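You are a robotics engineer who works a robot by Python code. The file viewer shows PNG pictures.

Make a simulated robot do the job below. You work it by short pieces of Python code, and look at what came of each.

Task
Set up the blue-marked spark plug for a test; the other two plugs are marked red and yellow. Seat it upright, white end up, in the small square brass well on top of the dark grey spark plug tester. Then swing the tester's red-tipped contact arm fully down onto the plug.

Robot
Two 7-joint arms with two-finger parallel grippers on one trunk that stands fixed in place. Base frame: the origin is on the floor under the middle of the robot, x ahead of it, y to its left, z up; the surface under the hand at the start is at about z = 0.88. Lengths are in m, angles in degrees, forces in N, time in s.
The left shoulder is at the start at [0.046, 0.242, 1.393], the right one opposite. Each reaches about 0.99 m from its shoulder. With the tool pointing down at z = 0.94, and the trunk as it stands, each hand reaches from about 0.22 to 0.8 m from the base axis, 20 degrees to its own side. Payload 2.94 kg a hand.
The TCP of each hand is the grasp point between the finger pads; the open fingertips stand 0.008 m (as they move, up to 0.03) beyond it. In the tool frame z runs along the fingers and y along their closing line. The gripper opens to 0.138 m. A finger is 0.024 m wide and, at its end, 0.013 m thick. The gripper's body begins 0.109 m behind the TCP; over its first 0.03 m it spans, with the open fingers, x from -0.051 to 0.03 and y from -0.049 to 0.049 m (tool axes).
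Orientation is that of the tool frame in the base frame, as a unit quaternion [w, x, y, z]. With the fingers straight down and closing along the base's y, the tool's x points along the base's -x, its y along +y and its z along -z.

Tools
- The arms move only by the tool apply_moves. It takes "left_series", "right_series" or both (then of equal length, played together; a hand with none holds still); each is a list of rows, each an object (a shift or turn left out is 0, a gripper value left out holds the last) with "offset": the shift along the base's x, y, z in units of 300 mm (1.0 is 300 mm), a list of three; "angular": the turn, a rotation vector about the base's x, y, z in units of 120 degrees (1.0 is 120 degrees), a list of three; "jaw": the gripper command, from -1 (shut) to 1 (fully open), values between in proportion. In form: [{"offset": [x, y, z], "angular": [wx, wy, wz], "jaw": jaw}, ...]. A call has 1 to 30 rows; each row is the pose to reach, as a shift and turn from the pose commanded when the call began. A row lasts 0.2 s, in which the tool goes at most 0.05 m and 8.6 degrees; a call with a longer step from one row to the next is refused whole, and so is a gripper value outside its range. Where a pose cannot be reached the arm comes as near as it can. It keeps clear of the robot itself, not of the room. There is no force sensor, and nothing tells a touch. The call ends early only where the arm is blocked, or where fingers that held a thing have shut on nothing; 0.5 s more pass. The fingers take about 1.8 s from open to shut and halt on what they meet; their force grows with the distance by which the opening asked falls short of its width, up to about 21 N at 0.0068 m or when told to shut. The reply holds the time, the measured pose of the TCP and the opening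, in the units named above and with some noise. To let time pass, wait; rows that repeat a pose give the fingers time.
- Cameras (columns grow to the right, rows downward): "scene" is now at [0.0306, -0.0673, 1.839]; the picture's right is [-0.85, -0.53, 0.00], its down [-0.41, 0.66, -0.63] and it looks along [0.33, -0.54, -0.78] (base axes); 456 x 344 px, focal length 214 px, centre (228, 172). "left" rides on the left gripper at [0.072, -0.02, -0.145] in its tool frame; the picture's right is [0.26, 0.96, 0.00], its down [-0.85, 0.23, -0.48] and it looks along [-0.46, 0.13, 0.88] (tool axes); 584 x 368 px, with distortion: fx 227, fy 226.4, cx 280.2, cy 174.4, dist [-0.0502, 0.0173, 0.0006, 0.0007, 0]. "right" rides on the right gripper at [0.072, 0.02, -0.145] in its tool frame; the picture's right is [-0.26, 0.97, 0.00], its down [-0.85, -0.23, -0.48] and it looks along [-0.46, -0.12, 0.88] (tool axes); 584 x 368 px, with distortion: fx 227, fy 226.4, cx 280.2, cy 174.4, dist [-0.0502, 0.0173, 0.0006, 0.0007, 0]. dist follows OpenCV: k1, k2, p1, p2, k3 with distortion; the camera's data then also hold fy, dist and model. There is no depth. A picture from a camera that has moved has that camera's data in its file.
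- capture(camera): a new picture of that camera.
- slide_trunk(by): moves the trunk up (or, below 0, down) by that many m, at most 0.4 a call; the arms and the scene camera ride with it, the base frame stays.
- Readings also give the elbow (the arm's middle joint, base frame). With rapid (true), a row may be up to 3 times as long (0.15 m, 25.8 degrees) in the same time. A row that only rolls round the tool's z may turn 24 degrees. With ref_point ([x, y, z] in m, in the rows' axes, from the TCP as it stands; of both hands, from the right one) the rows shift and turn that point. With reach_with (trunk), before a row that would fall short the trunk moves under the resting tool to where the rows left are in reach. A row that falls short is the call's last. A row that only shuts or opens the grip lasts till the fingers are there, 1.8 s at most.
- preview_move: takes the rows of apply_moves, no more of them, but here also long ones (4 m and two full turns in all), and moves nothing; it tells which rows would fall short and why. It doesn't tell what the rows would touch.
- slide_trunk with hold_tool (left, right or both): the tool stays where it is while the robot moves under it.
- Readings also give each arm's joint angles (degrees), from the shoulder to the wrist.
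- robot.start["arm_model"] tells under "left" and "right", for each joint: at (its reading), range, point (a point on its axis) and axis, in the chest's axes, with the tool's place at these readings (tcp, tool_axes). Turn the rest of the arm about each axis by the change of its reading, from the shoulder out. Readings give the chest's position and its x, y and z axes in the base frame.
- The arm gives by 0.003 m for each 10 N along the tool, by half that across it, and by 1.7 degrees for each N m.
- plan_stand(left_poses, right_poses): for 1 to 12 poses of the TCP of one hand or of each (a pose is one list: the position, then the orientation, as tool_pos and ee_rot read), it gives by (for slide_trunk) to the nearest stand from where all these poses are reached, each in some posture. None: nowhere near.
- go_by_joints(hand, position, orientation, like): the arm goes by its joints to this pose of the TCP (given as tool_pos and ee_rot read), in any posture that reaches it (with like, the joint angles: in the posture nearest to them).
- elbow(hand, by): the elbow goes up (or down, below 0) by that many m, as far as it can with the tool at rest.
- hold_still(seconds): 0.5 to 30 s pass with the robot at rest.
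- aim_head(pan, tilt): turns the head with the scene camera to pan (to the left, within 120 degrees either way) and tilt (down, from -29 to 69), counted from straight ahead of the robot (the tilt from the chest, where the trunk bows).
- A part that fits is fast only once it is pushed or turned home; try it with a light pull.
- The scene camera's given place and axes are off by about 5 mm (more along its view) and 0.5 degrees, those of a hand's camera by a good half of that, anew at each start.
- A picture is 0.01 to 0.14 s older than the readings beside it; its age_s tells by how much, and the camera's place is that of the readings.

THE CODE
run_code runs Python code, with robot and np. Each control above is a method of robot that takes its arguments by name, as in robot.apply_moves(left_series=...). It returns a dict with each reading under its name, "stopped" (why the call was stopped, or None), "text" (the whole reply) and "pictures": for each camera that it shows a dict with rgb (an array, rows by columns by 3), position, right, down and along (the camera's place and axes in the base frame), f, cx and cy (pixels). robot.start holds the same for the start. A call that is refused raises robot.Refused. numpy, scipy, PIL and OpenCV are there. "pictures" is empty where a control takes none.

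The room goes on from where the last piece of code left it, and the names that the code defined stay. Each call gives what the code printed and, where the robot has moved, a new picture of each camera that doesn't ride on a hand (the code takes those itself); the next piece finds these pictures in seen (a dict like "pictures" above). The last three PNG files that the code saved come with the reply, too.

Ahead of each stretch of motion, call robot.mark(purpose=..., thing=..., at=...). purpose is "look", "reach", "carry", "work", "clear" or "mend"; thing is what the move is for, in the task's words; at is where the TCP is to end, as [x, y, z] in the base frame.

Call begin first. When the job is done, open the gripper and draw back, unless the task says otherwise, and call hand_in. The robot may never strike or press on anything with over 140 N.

Request:
begin()

```text
The code runs in /workdir/runs/start0.
time: 0.0
left_tool_pos: [0.6294, -0.0449, 1.33]
left_ee_rot: [-0.001, 0.0, 1.0, 0.0]
left_width: 0.1379
left_joint angles: [96.3, 18.1, -47.7, 65.6, 84.7, -115.2, 66.8]
left_elbow: [0.4153, 0.2079, 1.4443]
right_tool_pos: [0.355, -0.5179, 1.2888]
right_ee_rot: [0.0, -0.001, 1.0, 0.0]
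right_width: 0.138
right_joint angles: [27.9, 129.2, -23.3, 122.5, 125.8, -78.1, 19.7]
right_elbow: [0.0028, -0.5455, 1.5983]
trunk travel left (down, up): [-0.541, 0.193]
chest position: [0.0042, -0.0009, 1.3703]
chest axes: [[0.9999, 0.0004, -0.0112], [-0.0004, 1.0, 0.0004], [0.0112, -0.0004, 0.9999]]
head pan, tilt: [-58.0, 50.8]
at 0 s; pictures: scene
```

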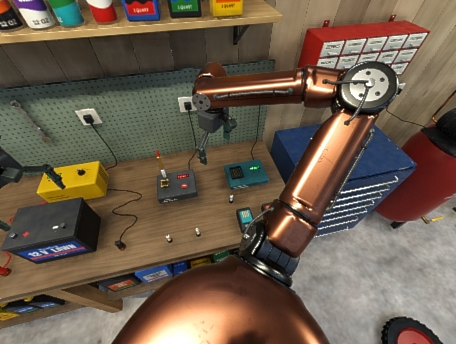

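```python
from PIL import Image
import cv2
print(robot.start.keys())
print(robot.start['arm_model'])
P={}
for c in ['scene','left','right']:
    r=robot.capture(camera=c)
    p=r['pictures'][c]
    P[c]=p
    print({k:(v if k!='rgb' else v.shape) for k,v in p.items()})
    im=Image.fromarray(p['rgb']); im=im.resize((im.width*3,im.height*3),Image.LANCZOS) if c=='scene' else im.resize((im.width*2,im.height*2),Image.LANCZOS)
    im.save(c+'.png')
```

```text
dict_keys(['stopped', 'text', 'time', 'left_tool_pos', 'left_ee_rot', 'left_width', 'left_joint angles', 'left_elbow', 'right_tool_pos', 'right_ee_rot', 'right_width', 'right_joint angles', 'right_elbow', 'trunk travel left (down, up)', 'chest position', 'chest axes', 'head pan, tilt', 'pictures', 'arm_model'])
{'left': {'at': [96.32, 18.1, -47.73, 65.63, 84.7, -115.17, 66.82], 'range': [[-66.0, 170.0], [-23.0, 147.0], [-147.0, 147.0], [2.0, 144.0], [-164.0, 164.0], [-115.0, 115.0], [-172.0, 172.0]], 'point': [[0.0196, 0.1755, 0.0001], [0.0414, 0.2422, 0.0232], [0.153, 0.2403, 0.0356], [0.4114, 0.2071, 0.0778], [0.48, 0.1265, 0.1229], [0.6232, -0.0429, 0.2245], [0.6238, -0.043, 0.1695]], 'axis': [[0.0001, -0.9555, -0.2952], [-0.1103, -0.2934, 0.9496], [-0.9938, 0.0173, -0.11], [0.0922, -0.4259, -0.9001], [-0.3532, 0.8311, -0.4295], [-0.9185, -0.3954, -0.0098], [-0.0108, 0.0005, 0.9999]], 'slides': [False, False, False, False, False, False, False], 'tcp': [0.6259, -0.043, -0.0325], 'tool_axes': [[-0.9999, -0.0019, -0.0108], [-0.0019, 1.0, -0.0005], [0.0108, -0.0005, -0.9999]]}, 'right': {'at': [27.91, 129.24, -23.31, 122.55, 125.75, -78.12, 19.72], 'range': [[-66.0, 170.0], [-23.0, 147.0], [-147.0, 147.0], [2.0, 144.0], [-164.0, 164.0], [-115.0, 115.0], [-172.0, 172.0]], 'point': [[0.0196, -0.1744, 0.0002], [0.0299, -0.2476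, 0.0027], [0.0101, -0.336, 0.0691], [-0.0048, -0.5458, 0.2286], [0.1093, -0.5322, 0.2252], [0.3485, -0.5162, 0.1795], [0.3491, -0.5163, 0.1246]], 'axis': [[-0.0001, -0.9552, 0.2959], [-0.8835, -0.1385, -0.4474], [-0.1759, -0.7872, 0.5911], [-0.049, 0.6067, 0.7934], [0.9234, 0.3303, -0.1955], [0.3376, -0.9413, 0.0042], [0.0113, -0.0004, -0.9999]], 'slides': [False, False, False, False, False, False, False], 'tcp': [0.3514, -0.5163, -0.0774], 'tool_axes': [[-0.9999, -0.0002, -0.0113], [-0.0002, 1.0, -0.0004], [0.0113, -0.0004, -0.9999]]}}
{'position': array([ 0.0306, -0.0673,  1.839 ]), 'right': array([-0.8482, -0.5297,  0.    ]), 'down': array([-0.4108,  0.6579, -0.6312]), 'along': array([ 0.3343, -0.5354, -0.7756]), 'f': 213.6, 'cx': 228.0, 'cy': 172.0, 'age_s': 0.112, 'rgb': (344, 456, 3)}
{'position': array([ 0.5569, -0.0633,  1.4774]), 'right': array([-2.640e-01,  9.645e-01,  3.000e-04]), 'down': array([0.8488, 0.2322, 0.475 ]), 'along': array([ 0.4581,  0.1256, -0.88  ]), 'f': 227.0, 'cx': 280.2, 'cy': 174.4, 'fy': 226.4, 'dist': array([-0.0502,  0.0173,  0.0006,  0.0007,  0.    ]), 'model': 'radial', 'age_s': 0.127, 'rgb': (368, 584, 3)}
{'position': array([ 0.2843, -0.4971,  1.4346]), 'right': array([2.614e-01, 9.652e-01, 7.000e-04]), 'down': array([ 0.8489, -0.2303,  0.4758]), 'along': array([ 0.4594, -0.1238, -0.8795]), 'f': 227.0, 'cx': 280.2, 'cy': 174.4, 'fy': 226.4, 'dist': array([-0.0502,  0.0173,  0.0006,  0.0007,  0.    ]), 'model': 'radial', 'age_s': 0.11, 'rgb': (368, 584, 3)}
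at 0 s; pictures: scene.png, left.png, right.png
```

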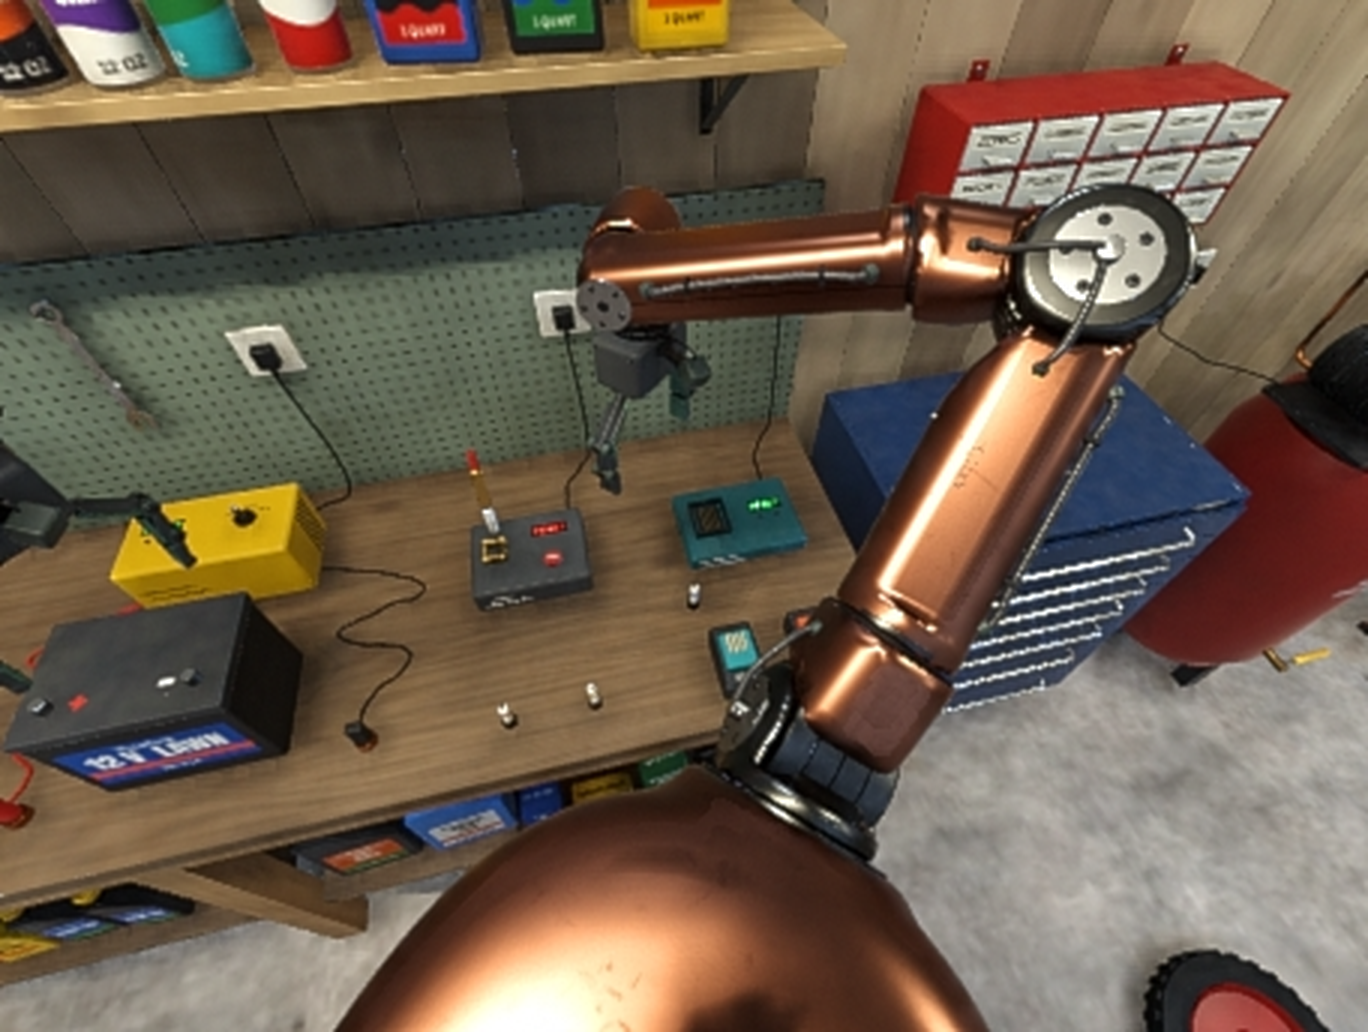

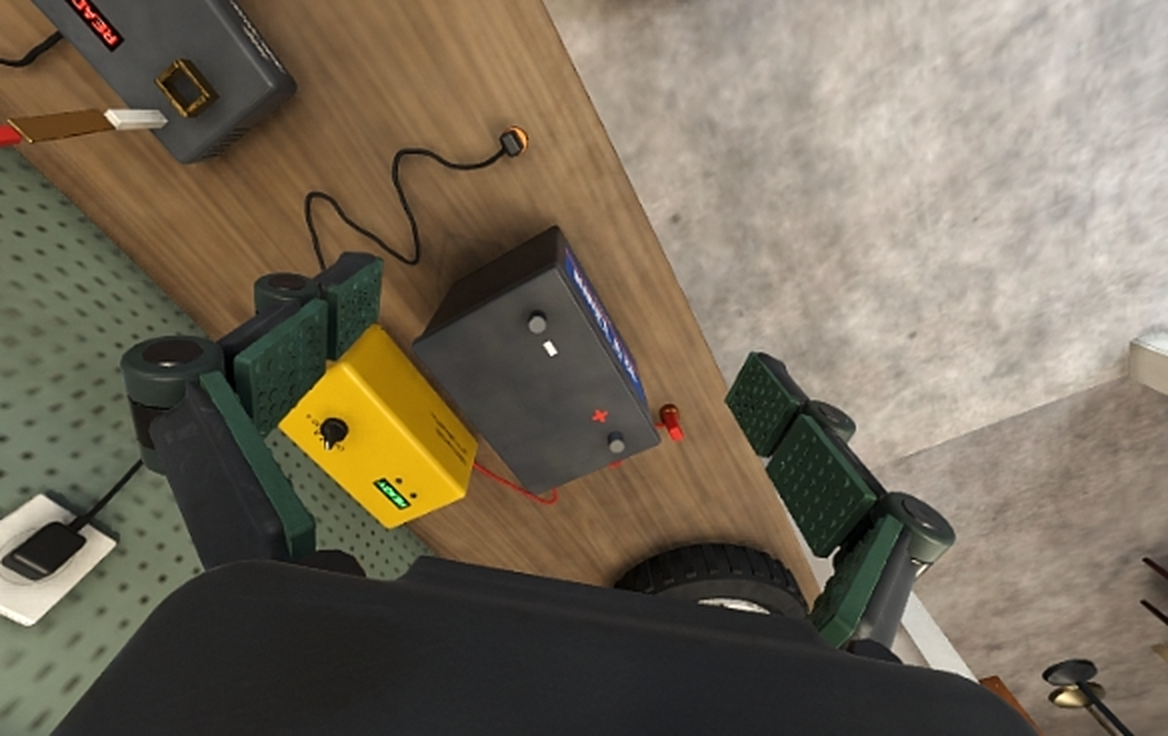

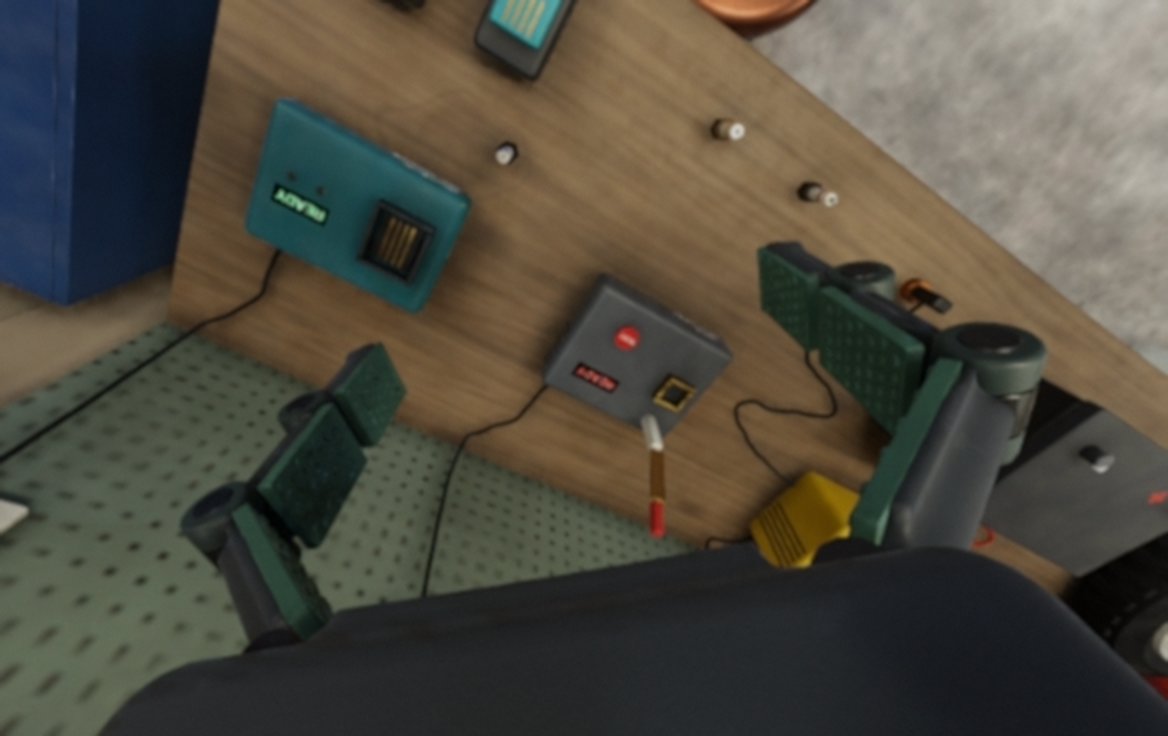

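```python
from scipy.spatial.transform import Rotation as Rot
def ray(p,u,v):
    if 'dist' in p:
        K=np.array([[p['f'],0,p['cx']],[0,p['fy'],p['cy']],[0,0,1]])
        x,y=cv2.undistortPoints(np.array([[[u,v]]],float),K,np.array(p['dist']))[0,0]
    else:
        x,y=(u-p['cx'])/p['f'],(v-p['cy'])/p['f']
    d=p['right']*x+p['down']*y+p['along']
    return np.array(p['position']),d/np.linalg.norm(d)
def onz(p,u,v,z):
    o,d=ray(p,u,v); return o+d*(z-o[2])/d[2]
def proj(p,X):
    X=np.atleast_2d(X)-p['position']
    c=np.stack([X@p['right'],X@p['down'],X@p['along']],1)
    if 'dist' in p:
        K=np.array([[p['f'],0,p['cx']],[0,p['fy'],p['cy']],[0,0,1]])
        return cv2.projectPoints(c,np.zeros(3),np.zeros(3),K,np.array(p['dist']))[0][:,0]
    return np.stack([c[:,0]/c[:,2]*p['f']+p['cx'],c[:,1]/c[:,2]*p['f']+p['cy']],1)
def tri(*obs):
    A=np.zeros((3,3));b=np.zeros(3);R=[]
    for p,u,v in obs:
        o,d=ray(p,u,v);M=np.eye(3)-np.outer(d,d);A+=M;b+=M@o;R.append((o,M))
    X=np.linalg.solve(A,b)
    return X,[round(float(np.linalg.norm(M@(X-o))),4) for o,M in R]
from PIL import ImageDraw
def crop(p,box,s=8,grid=10,pts=None):
    rgb=p['rgb'] if isinstance(p,dict) else p
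    x0,y0,x1,y1=box
    im=Image.fromarray(rgb).crop(box).resize(((x1-x0)*s,(y1-y0)*s),Image.BICUBIC)
    d=ImageDraw.Draw(im)
    if grid:
        for x in range(-(-x0//grid)*grid,x1,grid):
            X=(x-x0+.5)*s; d.line([X,0,X,8],fill='yellow'); d.text((X+2,8),str(x),fill='yellow')
        for y in range(-(-y0//grid)*grid,y1,grid):
            Y=(y-y0+.5)*s; d.line([0,Y,8,Y],fill='yellow'); d.text((10,Y-4),str(y),fill='yellow')
    if pts is not None:
        for u,v in pts:
            X=(u-x0+.5)*s;Y=(v-y0+.5)*s
            d.ellipse([X-2,Y-2,X+2,Y+2],fill='magenta')
    return im
def hcat(ims):
    W=sum(i.width for i in ims);H=max(i.height for i in ims)
    o=Image.new('RGB',(W,H));x=0
    for i in ims:o.paste(i,(x,0));x+=i.width
    return o
def avg(cam,n=6):
    ps=[robot.capture(camera=cam)['pictures'][cam] for i in range(n)]
    p=dict(ps[-1]);p['rgb']=np.mean([q['rgb'].astype(float) for q in ps],0).round().astype(np.uint8)
    for k in ['position','right','down','along']: p[k]=np.mean([q[k] for q in ps],0)
    return p
for c in P: P[c]=avg(c)
crop(P['scene'],(145,140,250,255),10).save('a.png')
crop(P['right'],(230,40,440,280),5).save('b.png')
crop(P['left'],(0,0,160,100),8).save('c.png')
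```

```text
at 0 s; pictures: a.png, b.png, c.png
```

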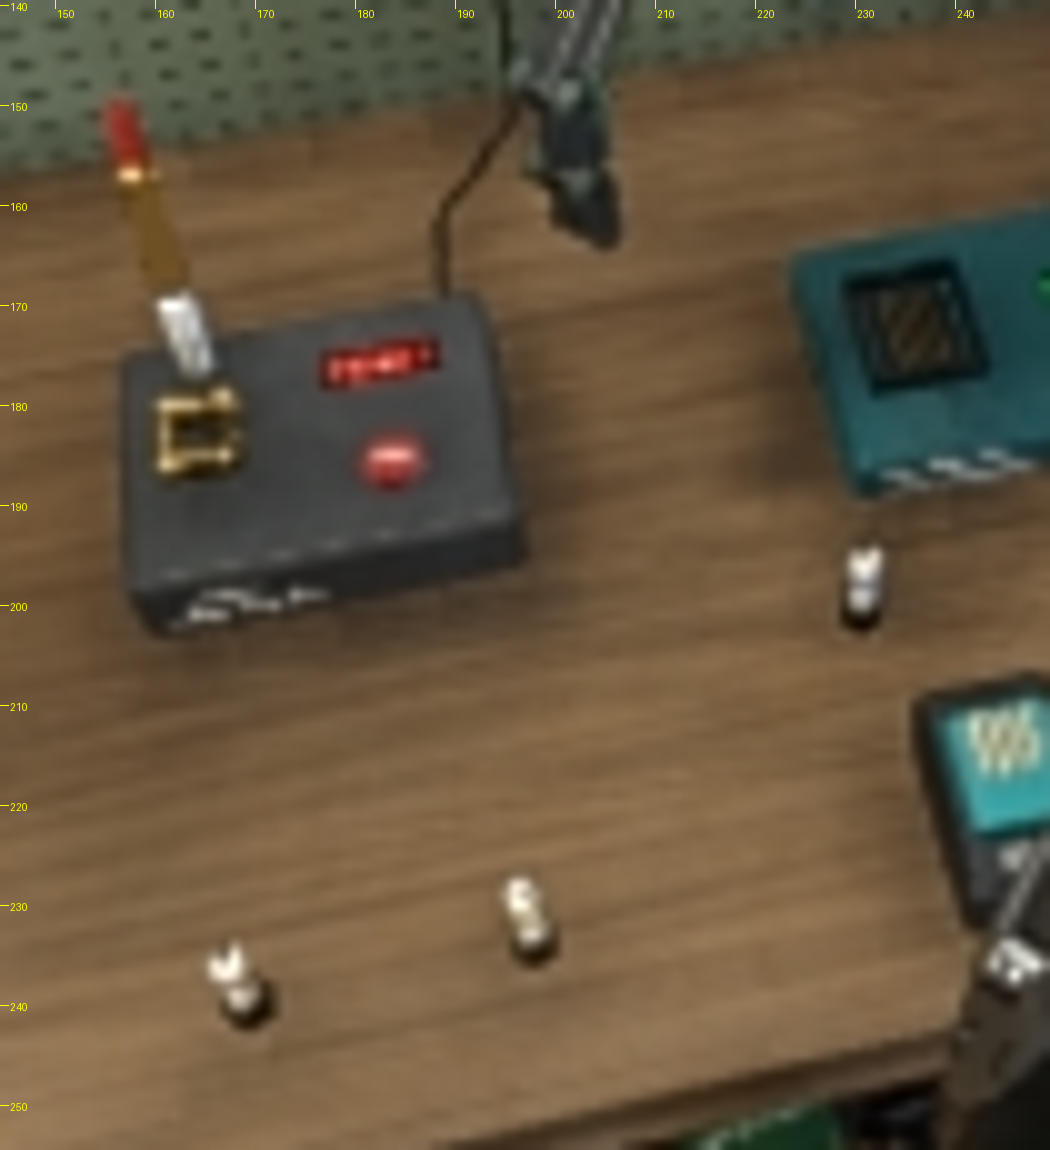

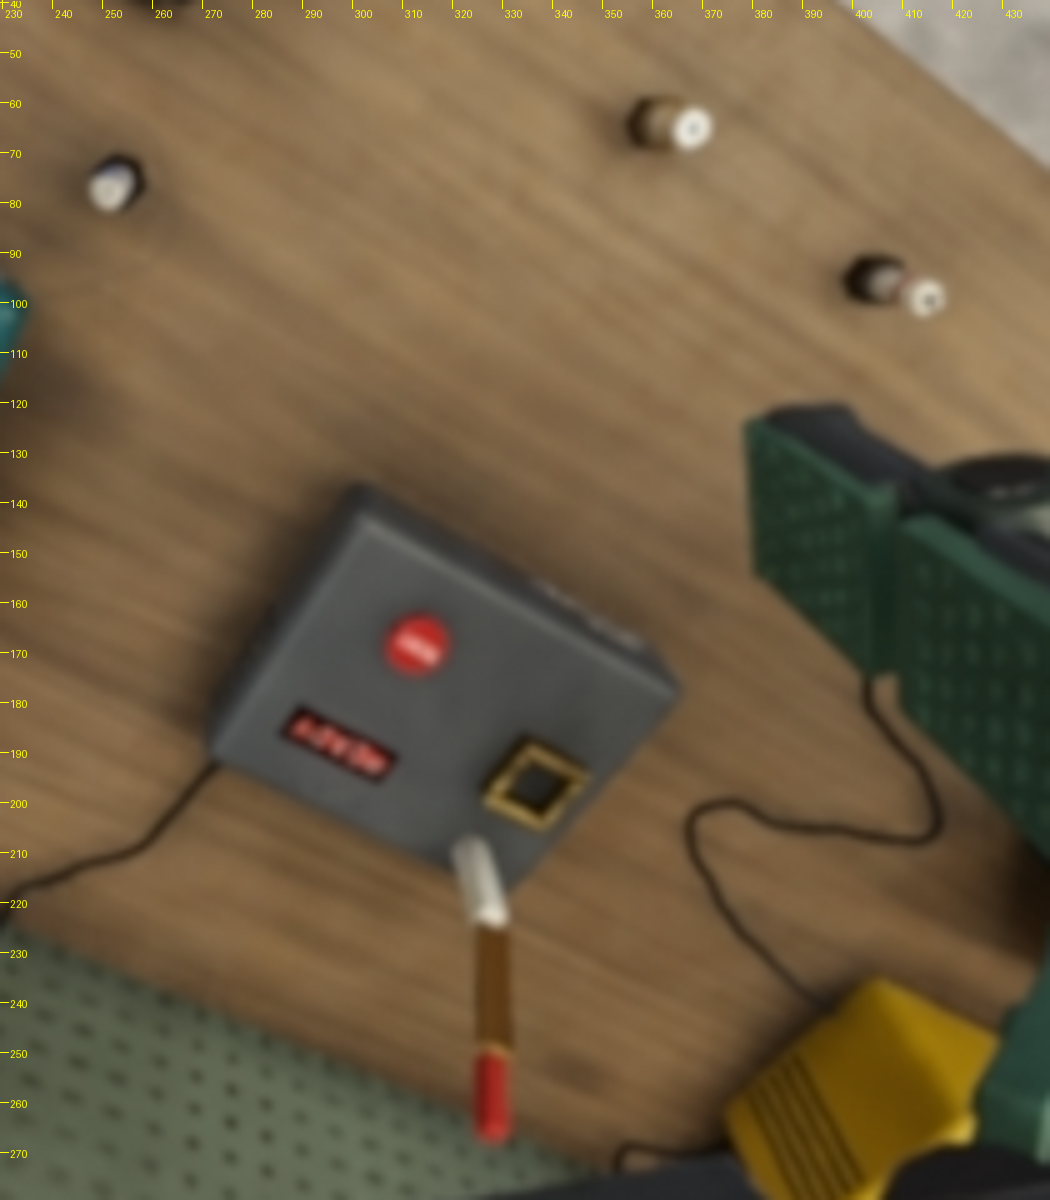

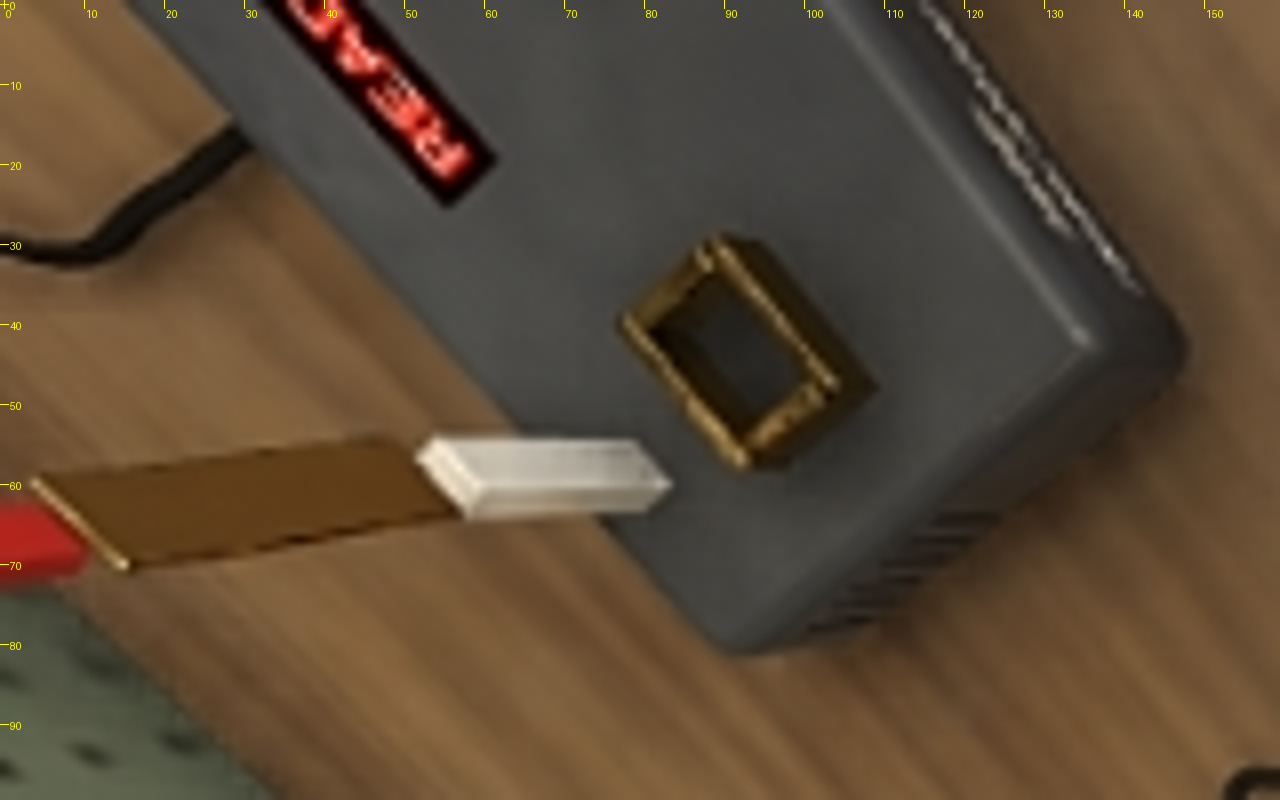

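```python
np.set_printoptions(precision=4,suppress=True)
S,L,R=P['scene'],P['left'],P['right']
print('well top',tri((S,164.1,182.6),(R,336.9,196.6),(L,90.7,43.5)))
print('well top LR',tri((R,336.9,196.6),(L,90.7,43.5)))
print('post top',tri((S,162,170),(R,327.5,223),(L,55.5,59)))
print('post bot',tri((S,164,176),(R,323.5,209.5),(L,78.5,59)))
print('arm brass end',tri((S,157.5,156.8),(R,328.3,249.5),(L,9.5,65)))
print('red tip',tri((S,156.3,150),(R,328,266.5)))
print('button',tri((S,183.7,185.5),(R,313,168.6)))
print('blue top',tri((S,231,195.2),(R,251.3,77.8)))
print('blue bot',tri((S,230.5,200.5),(R,253.3,75.5)))
print('y top',tri((S,196.5,228.3),(R,368,65.2)))
print('y bot',tri((S,198,234),(R,360,64)))
print('r top',tri((S,167,235.3),(R,415,99.2)))
print('r bot',tri((S,169.3,240),(R,404,95.3)))
for n,(a,b) in {'FL':((R,365,177),(L,136,42)),'BL':((R,332,217.5),(L,90,81))}.items(): print(n,tri(a,b))
for uv in [(89.5,29),(77,39.5),(92.5,58),(104.5,47)]: print(onz(L,*uv,0.955))
hcat([crop(S,(220,188,242,210),16,0),crop(S,(186,221,208,243),16,0),crop(S,(157,227,179,249),16,0)]).save('a.png')
hcat([crop(R,(238,62,268,92),12,0),crop(R,(348,50,378,80),12,0),crop(R,(394,82,424,112),12,0)]).save('b.png')
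```

```text
well top (array([ 0.6376, -0.4408,  0.9615]), [0.0085, 0.0064, 0.0024])
well top LR (array([ 0.6353, -0.4428,  0.9559]), [0.0011, 0.0011])
post top (array([ 0.6765, -0.4792,  1.0022]), [0.0058, 0.0038, 0.0023])
post bot (array([ 0.6779, -0.4796,  0.9481]), [0.0081, 0.0054, 0.0031])
arm brass end (array([ 0.6906, -0.4921,  1.0751]), [0.0098, 0.0058, 0.0046])
red tip (array([ 0.7111, -0.5051,  1.1018]), [0.0044, 0.0044])
button (array([ 0.5498, -0.4845,  0.9512]), [0.0069, 0.0069])
blue top (array([ 0.3144, -0.5589,  0.9637]), [0.005, 0.005])
blue bot (array([ 0.3152, -0.5593,  0.9139]), [0.0066, 0.0066])
y top (array([ 0.3532, -0.3354,  0.9555]), [0.0067, 0.0067])
y bot (array([ 0.3528, -0.3337,  0.8989]), [0.0056, 0.0056])
r top (array([ 0.4446, -0.243 ,  0.9485]), [0.0061, 0.0061])
r bot (array([ 0.4449, -0.242 ,  0.8981]), [0.0059, 0.0059])
FL (array([ 0.6106, -0.3628,  0.935 ]), [0.0019, 0.0019])
BL (array([ 0.7163, -0.4646,  0.9381]), [0.0024, 0.0024])
[ 0.61   -0.4437  0.955 ]
[ 0.6359 -0.4709  0.955 ]
[ 0.6637 -0.4437  0.955 ]
[ 0.6358 -0.4171  0.955 ]
at 0 s; pictures: a.png, b.png
```

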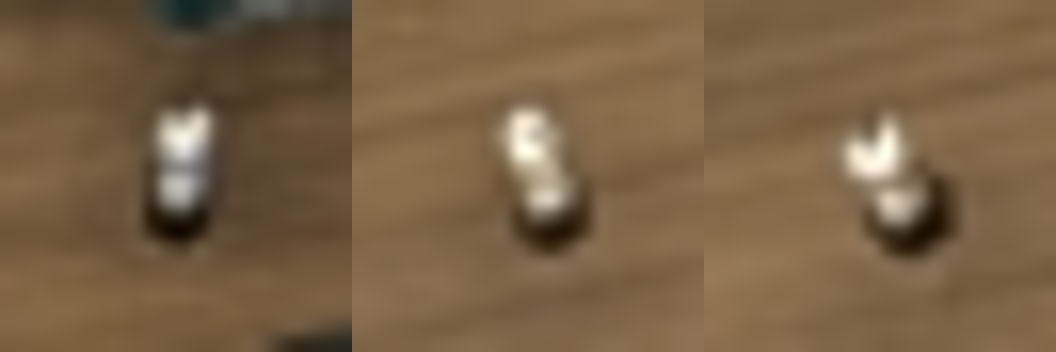

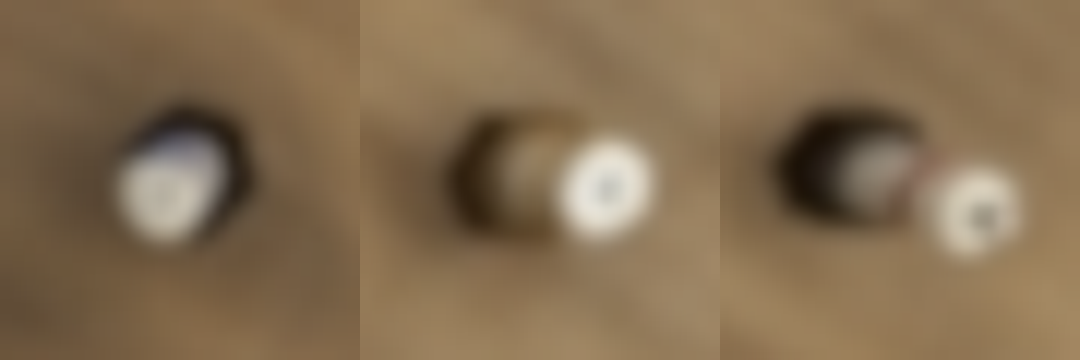

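```python
def q2R(q): return Rot.from_quat([q[1],q[2],q[3],q[0]])
def R2q(r): x,y,z,w=r.as_quat(); return [w,x,y,z]
R0=q2R([0,0,1,0])
def ori(yaw,tilt=0):
    # tilt>0: fingers point outward (away from robot along yaw direction)
    return Rot.from_euler('z',yaw,degrees=True)*Rot.from_euler('y',-tilt,degrees=True)*R0
cmd={'p':np.array(robot.start['right_tool_pos']),'R':q2R(robot.start['right_ee_rot']),'w':0.138}
def jaw(w): return float(np.clip(w/0.138*2-1,-1,1))
def rows_of(poses):
    rows=[]
    for p,Rr,w in poses:
        row={'offset':((np.array(p)-cmd['p'])/0.3).tolist(),'angular':((Rr*cmd['R'].inv()).as_rotvec(degrees=True)/120).tolist()}
        if w is not None: row['jaw']=jaw(w)
        rows.append(row)
    return rows
def line(p1,R1=None,w=None,n=None,p0=None,Ra=None,w0=None,v=0.04,ease=True):
    p0=cmd['p'] if p0 is None else np.array(p0); Ra=cmd['R'] if Ra is None else Ra
    w0=cmd['w'] if w0 is None else w0
    R1=Ra if R1 is None else R1; p1=np.array(p1,float)
    rv=(R1*Ra.inv()).as_rotvec()
    k=1.5 if ease else 1
    if n is None: n=int(max(2,np.ceil(k*np.linalg.norm(p1-p0)/v),np.ceil(k*np.degrees(np.linalg.norm(rv))/8)))
    out=[]
    for i in range(1,n+1):
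        t=i/n; s=t*t*(3-2*t) if ease else t
        out.append((p0+(p1-p0)*s,Rot.from_rotvec(rv*s)*Ra,None if w is None else w0+(w-w0)*t))
    return out
def go(poses,**kw):
    global last
    r=robot.apply_moves(right_series=rows_of(poses),**kw); last=r
    cmd['p']=np.array(poses[-1][0],float);cmd['R']=poses[-1][1]
    ws=[w for _,_,w in poses if w is not None]
    if ws: cmd['w']=ws[-1]
    print('stopped',r['stopped'],'t',r['time'],'pos',r['right_tool_pos'],'cmd',cmd['p'],'roterr',(q2R(r['right_ee_rot'])*cmd['R'].inv()).as_rotvec(degrees=True).round(2),'w',r['right_width'],'j',r['right_joint angles'])
    if r['stopped']: print(r['text'])
    return r
O=ori(-45)
route=[([0.315,-0.56,1.06],O,None),([0.315,-0.56,0.93],O,None),([0.315,-0.56,1.04],O,None),([0.636,-0.443,1.04],O,None),([0.636,-0.443,0.985],O,None),([0.636,-0.443,1.09],O,None),([0.70,-0.50,1.09],O,None),([0.61,-0.42,1.0],O,None)]
print(robot.preview_move(right_series=rows_of(route))['text'])
for uv in [(235,100),(140,50),(208,155)]: print(onz(R,*uv,0.92))
print(onz(R,268,40,0.89),onz(R,238,22,0.89))
print(onz(R,253.3,75.5,0.89),onz(R,251.3,77.8,0.945))
```

```text
every row is in reach
[ 0.3466 -0.6168  0.92  ]
[ 0.2003 -0.7692  0.92  ]
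[ 0.4534 -0.7278  0.92  ]
[ 0.2527 -0.5147  0.89  ] [ 0.2053 -0.5643  0.89  ]
[ 0.3109 -0.566   0.89  ] [ 0.3113 -0.5643  0.945 ]
at 0 s; pictures: scene
```

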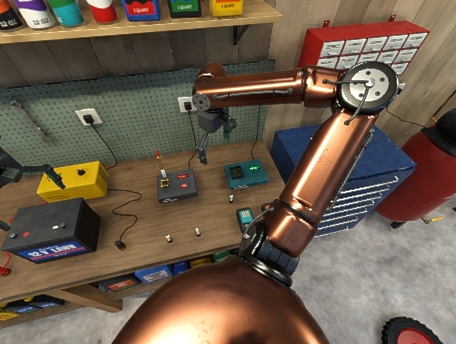

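```python
robot.mark(purpose='reach',thing='blue-marked spark plug',at=[0.312,-0.564,1.01])
go(line([0.312,-0.564,1.01],O,w=0.06))
R1=avg('right')
print({k:v for k,v in R1.items() if k!='rgb'})
crop(R1,(0,0,584,368),2,50).save('a.png')
u,v=proj(R1,[0.312,-0.564,0.915])[0].astype(int)
crop(R1,(u-40,v-40,u+40,v+40),12).save('b.png')
```

```text
stopped None t 2.7 pos [0.3134, -0.5616, 1.0097] cmd [ 0.312 -0.564  1.01 ] roterr [ 0.19  0.17 -0.18] w 0.0601 j [5.7, 114.3, -42.9, 127.5, 89.3, -46.3, 73.9]
{'position': array([ 0.2762, -0.4967,  1.1543]), 'right': array([ 0.869 ,  0.4948, -0.0015]), 'down': array([ 0.4369, -0.7659,  0.4717]), 'along': array([ 0.2322, -0.4106, -0.8818]), 'f': 227.0, 'cx': 280.2, 'cy': 174.4, 'fy': 226.4, 'dist': array([-0.0502,  0.0173,  0.0006,  0.0007,  0.    ]), 'model': 'radial', 'age_s': 0.115}
at 3 s; pictures: scene, a.png, b.png
```

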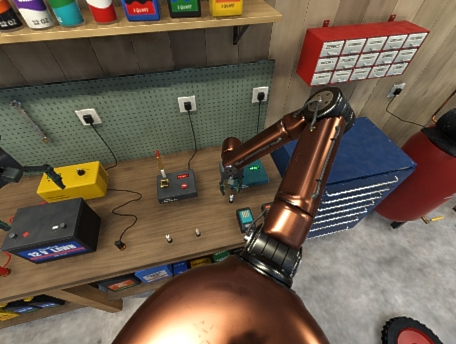

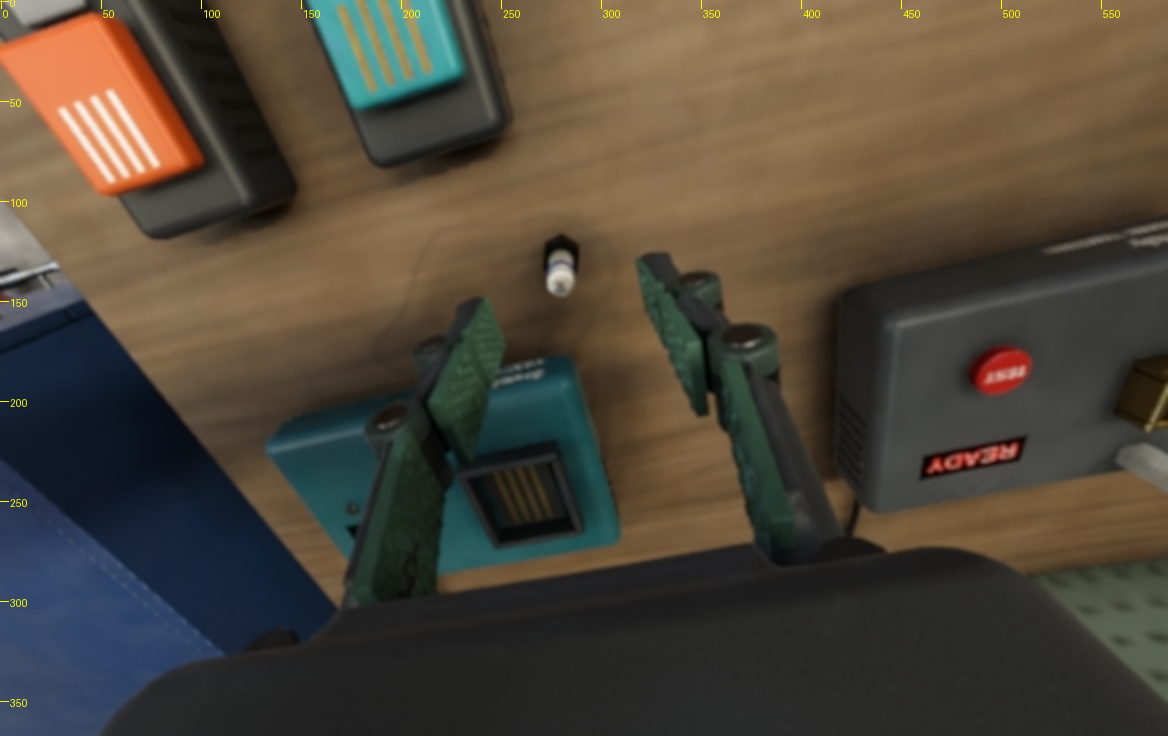

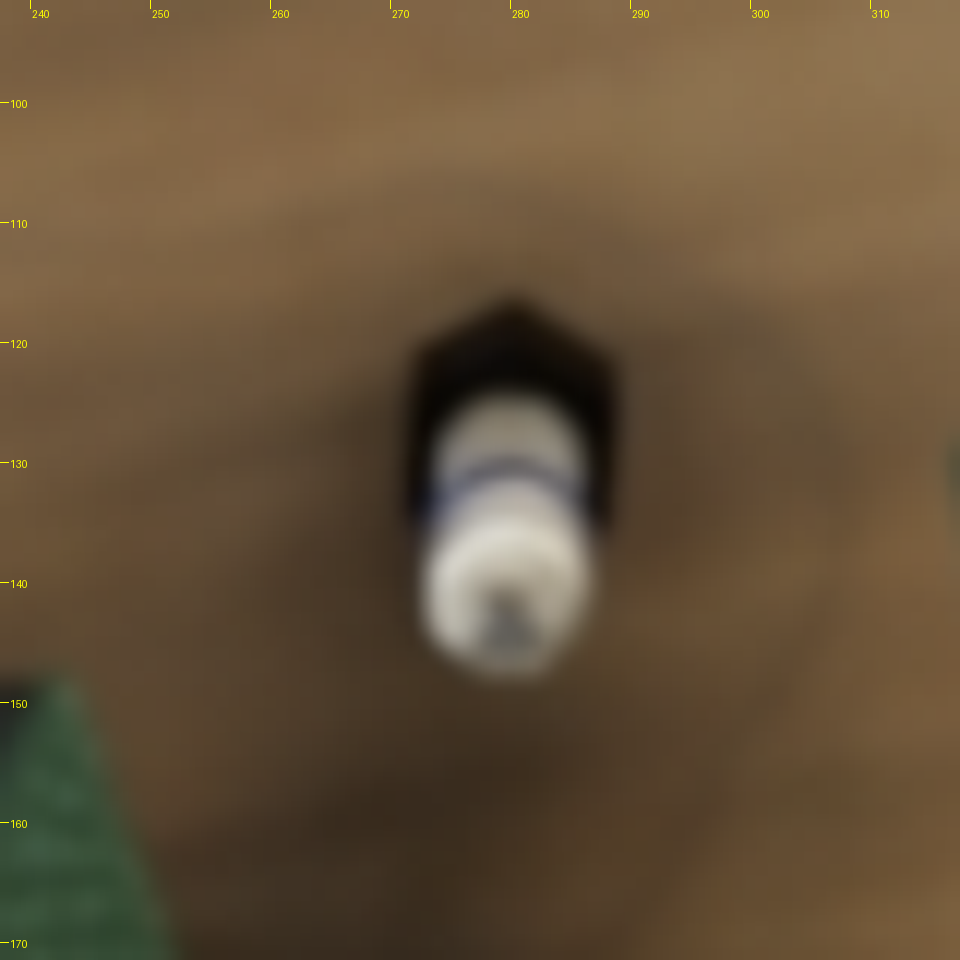

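```python
def read(n=8):
    rs=[robot.capture(camera='right') for i in range(n)]
    ps=np.array([r['right_tool_pos'] for r in rs])
    Rm=Rot.concatenate([q2R(r['right_ee_rot']) for r in rs]).mean()
    return ps.mean(0),Rm,np.mean([r['right_width'] for r in rs]),ps.std(0)
p1,Rm1,w1,sd=read();print(p1,(Rm1*O.inv()).as_rotvec(degrees=True),w1,sd)
print('terminal',tri((R1,279.7,144.3),(R,251.3,77.9)))
print('terminal+S',tri((R1,279.7,144.3),(R,251.3,77.9),(S,231,194.5)))
print('base',onz(R1,280.2,125.5,0.88))
for z in [0.93,0.94,0.945,0.95,0.955]: print(z,onz(R1,279.7,144.3,z),onz(R,251.3,77.9,z))
print('button',tri((R1,502,187),(R,313,168.8)))
pts=[p1+Rm1.apply([x,y*w1/2,z]) for x in(-.012,.012) for y in (-1,1) for z in (0,0.008,0.02,0.03)]
crop(R1,(195,110,375,240),7,pts=proj(R1,pts)).save('a.png')
p0=np.array(robot.start['right_tool_pos']);Rm0=q2R(robot.start['right_ee_rot'])
pts=[p0+Rm0.apply([x,y*.138/2,z]) for x in(-.012,.012) for y in (-1,1) for z in (0,0.008,)]
crop(R,(150,110,430,240),5,pts=proj(R,pts)).save('b.png')
```

```text
Traceback (most recent call last):
  File "code6", line 7, in <module>
    p1,Rm1,w1,sd=read();print(p1,(Rm1*O.inv()).as_rotvec(degrees=True),w1,sd)
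                 ~~~~^^
  File "code6", line 4, in read
    ps=np.array([r['right_tool_pos'] for r in rs])
                 ~^^^^^^^^^^^^^^^^^^
KeyError: 'right_tool_pos'
at 3 s; pictures: none, as the robot has not moved
```

```python
def camR(p): return Rot.from_matrix(np.stack([p['right'],p['down'],p['along']],1))
p0=np.array(robot.start['right_tool_pos']);Rm0=q2R(robot.start['right_ee_rot'])
p1=np.array(last['right_tool_pos']);Rm1=q2R(last['right_ee_rot']);w1=last['right_width']
print(Rm0.inv().apply(R['position']-p0),Rm1.inv().apply(R1['position']-p1))
print((Rm0.inv()*camR(R)).as_matrix(),(Rm1.inv()*camR(R1)).as_matrix())
print([robot.capture(camera='right')['pictures']['right']['position'] for i in range(4)])
print('terminal',tri((R1,279.7,144.3),(R,251.3,77.9)))
print('terminal+S',tri((R1,279.7,144.3),(R,251.3,77.9),(S,231,194.5)))
print('base',onz(R1,280.2,125.5,0.88))
for z in [0.93,0.94,0.945,0.95,0.955]: print(z,onz(R1,279.7,144.3,z),onz(R,251.3,77.9,z))
print('button',tri((R1,502,187),(R,313,168.8)))
pts=[p1+Rm1.apply([x,y*w1/2,z]) for x in(-.012,.012) for y in (-1,1) for z in (0,0.008,0.02,0.03)]
crop(R1,(195,110,375,240),7,pts=proj(R1,pts)).save('a.png')
pts=[p0+Rm0.apply([x,y*.138/2,z]) for x in(-.012,.012) for y in (-1,1) for z in (0,0.008,)]
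crop(R,(150,110,430,240),5,pts=proj(R,pts)).save('b.png')
```

```text
[ 0.0707  0.0209 -0.1458] [ 0.0729  0.0194 -0.1443]
[[-0.2634 -0.8484 -0.4592]
 [ 0.9647 -0.232  -0.1247]
 [-0.0007 -0.4758  0.8796]] [[-0.2616 -0.8491 -0.4588]
 [ 0.9652 -0.2298 -0.125 ]
 [ 0.0007 -0.4756  0.8797]]
[array([ 0.2762, -0.4967,  1.1543]), array([ 0.2762, -0.4967,  1.1543]), array([ 0.2762, -0.4967,  1.1543]), array([ 0.2762, -0.4967,  1.1543])]
terminal (array([ 0.3116, -0.5623,  0.9558]), [0.0009, 0.0009])
terminal+S (array([ 0.3126, -0.5576,  0.971 ]), [0.003, 0.0041, 0.0061])
base [ 0.3145 -0.5649  0.88  ]
0.93 [ 0.3171 -0.5703  0.93  ] [ 0.3123 -0.5664  0.93  ]
0.94 [ 0.3152 -0.567   0.94  ] [ 0.3117 -0.565   0.94  ]
0.945 [ 0.3143 -0.5653  0.945 ] [ 0.3114 -0.5643  0.945 ]
0.95 [ 0.3134 -0.5637  0.95  ] [ 0.3112 -0.5636  0.95  ]
0.955 [ 0.3125 -0.5621  0.955 ] [ 0.3109 -0.5629  0.955 ]
button (array([ 0.541 , -0.4859,  0.9542]), [0.0004, 0.0004])
at 3 s; pictures: a.png, b.png
```

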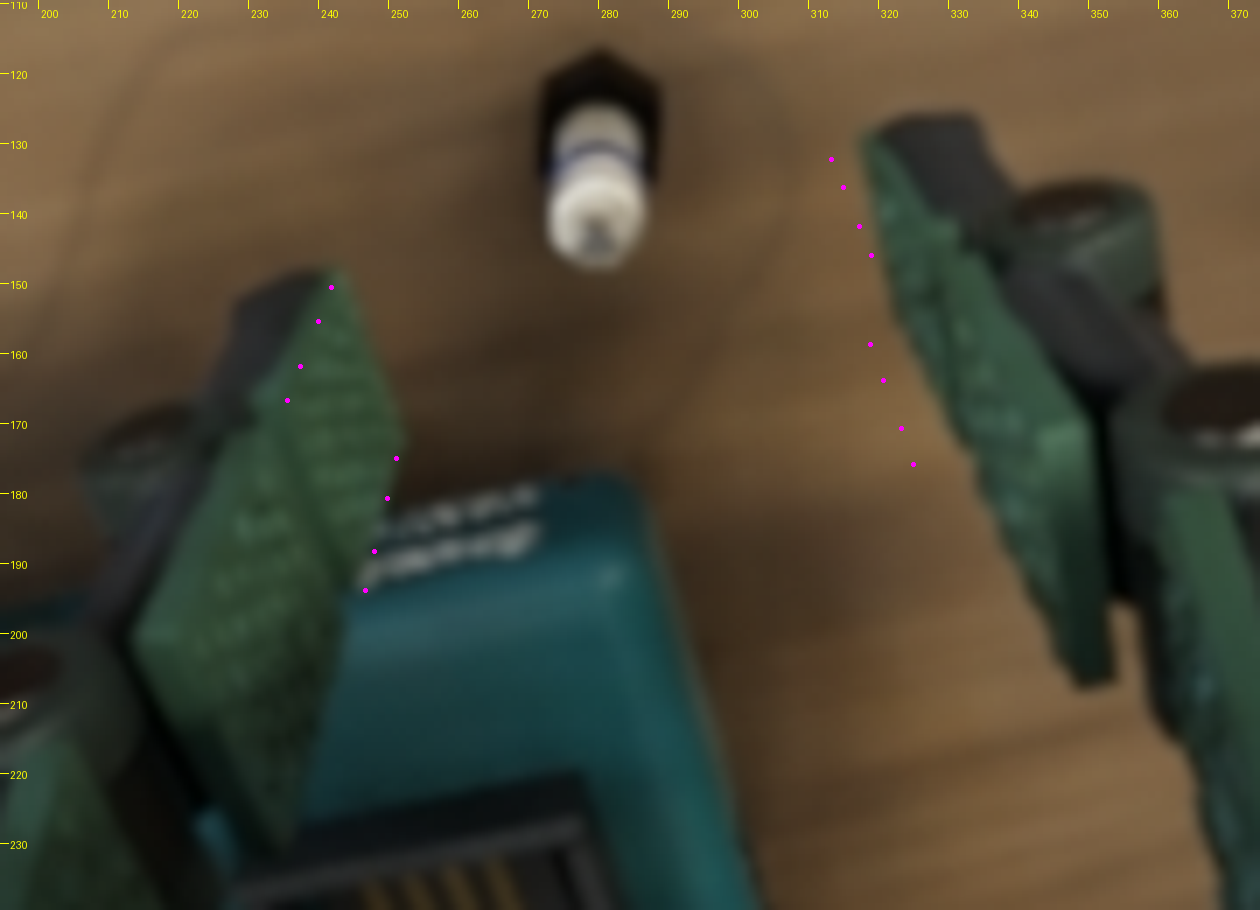

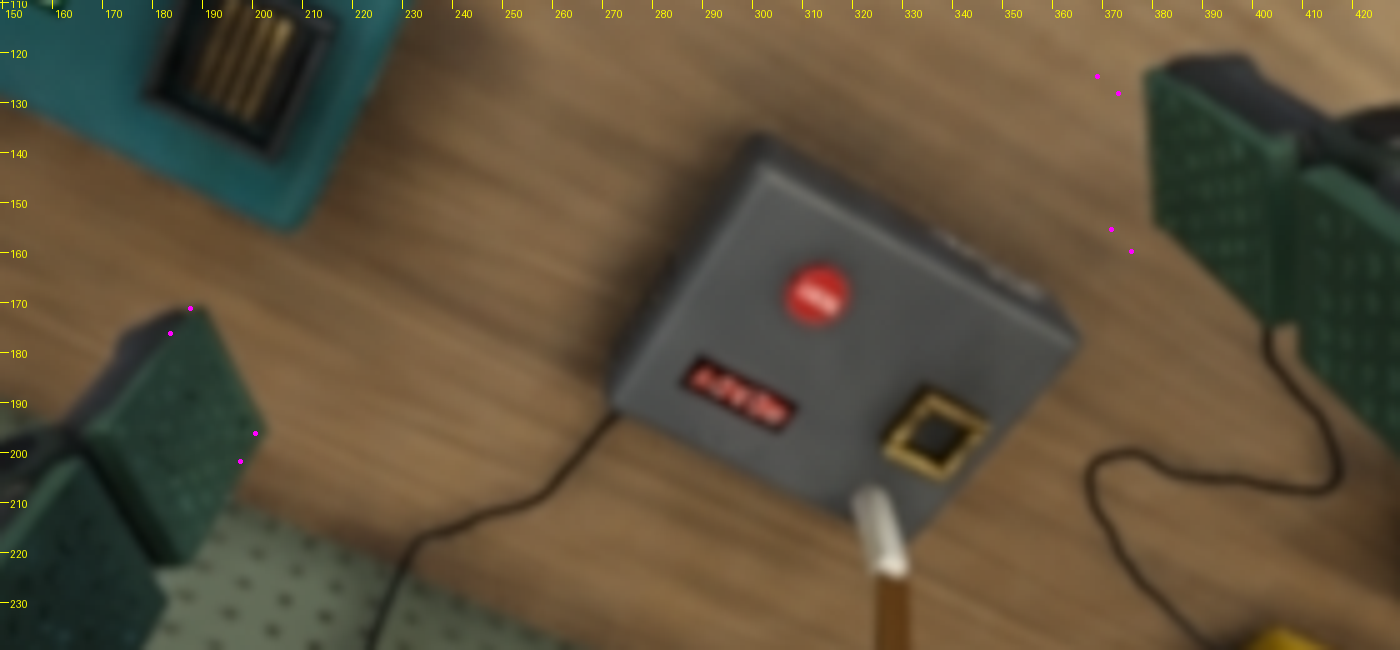

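```python
crop(R1,(450,165,584,255),9).save('a.png')
crop(R,(275,150,355,230),14).save('b.png')
hcat([crop(R1,(222,212,302,282),8),crop(R,(170,92,225,147),11)]).save('c.png')
```

```text
at 3 s; pictures: a.png, b.png, c.png
```

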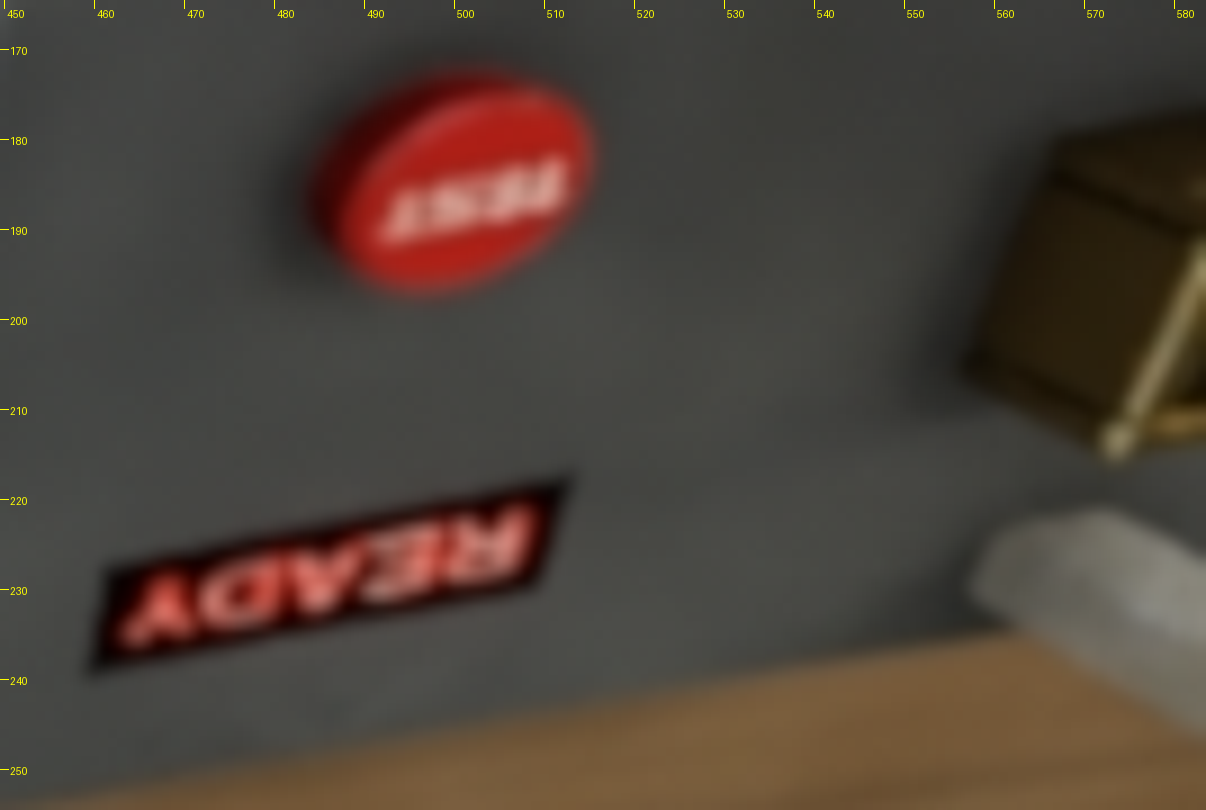

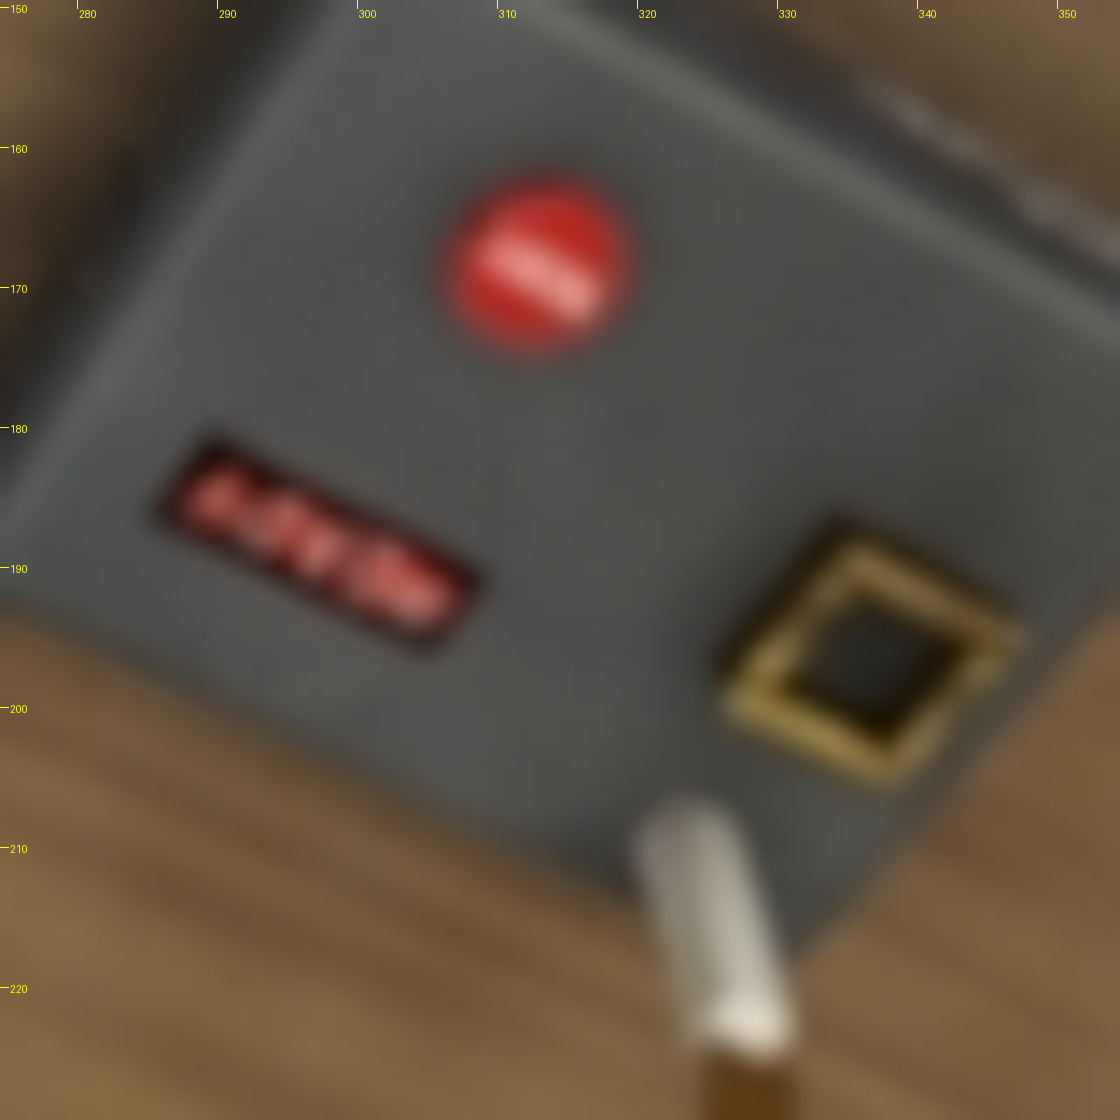

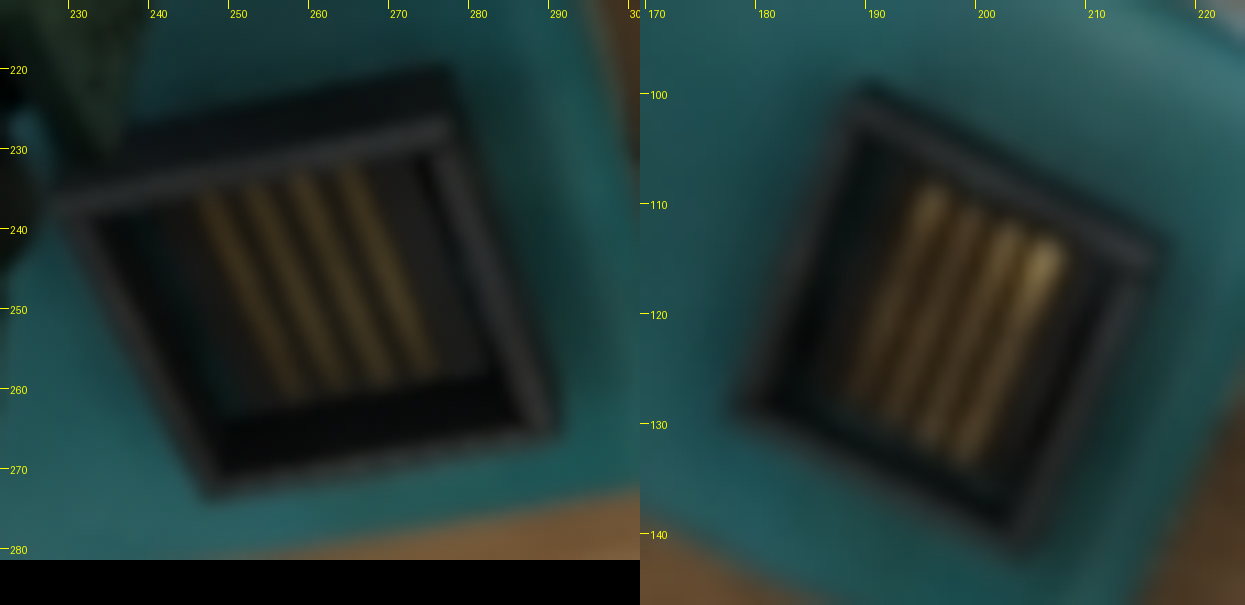

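```python
hcat([crop(L,(160,115,210,170),12),crop(L,(355,165,405,220),12)]).save('a.png')
hcat([crop(R,(165,160,215,215),12),crop(R,(365,110,415,165),12)]).save('b.png')
hcat([crop(R1,(215,138,265,193),12),crop(R1,(305,118,355,173),12)]).save('c.png')
```

```text
at 3 s; pictures: a.png, b.png, c.png
```

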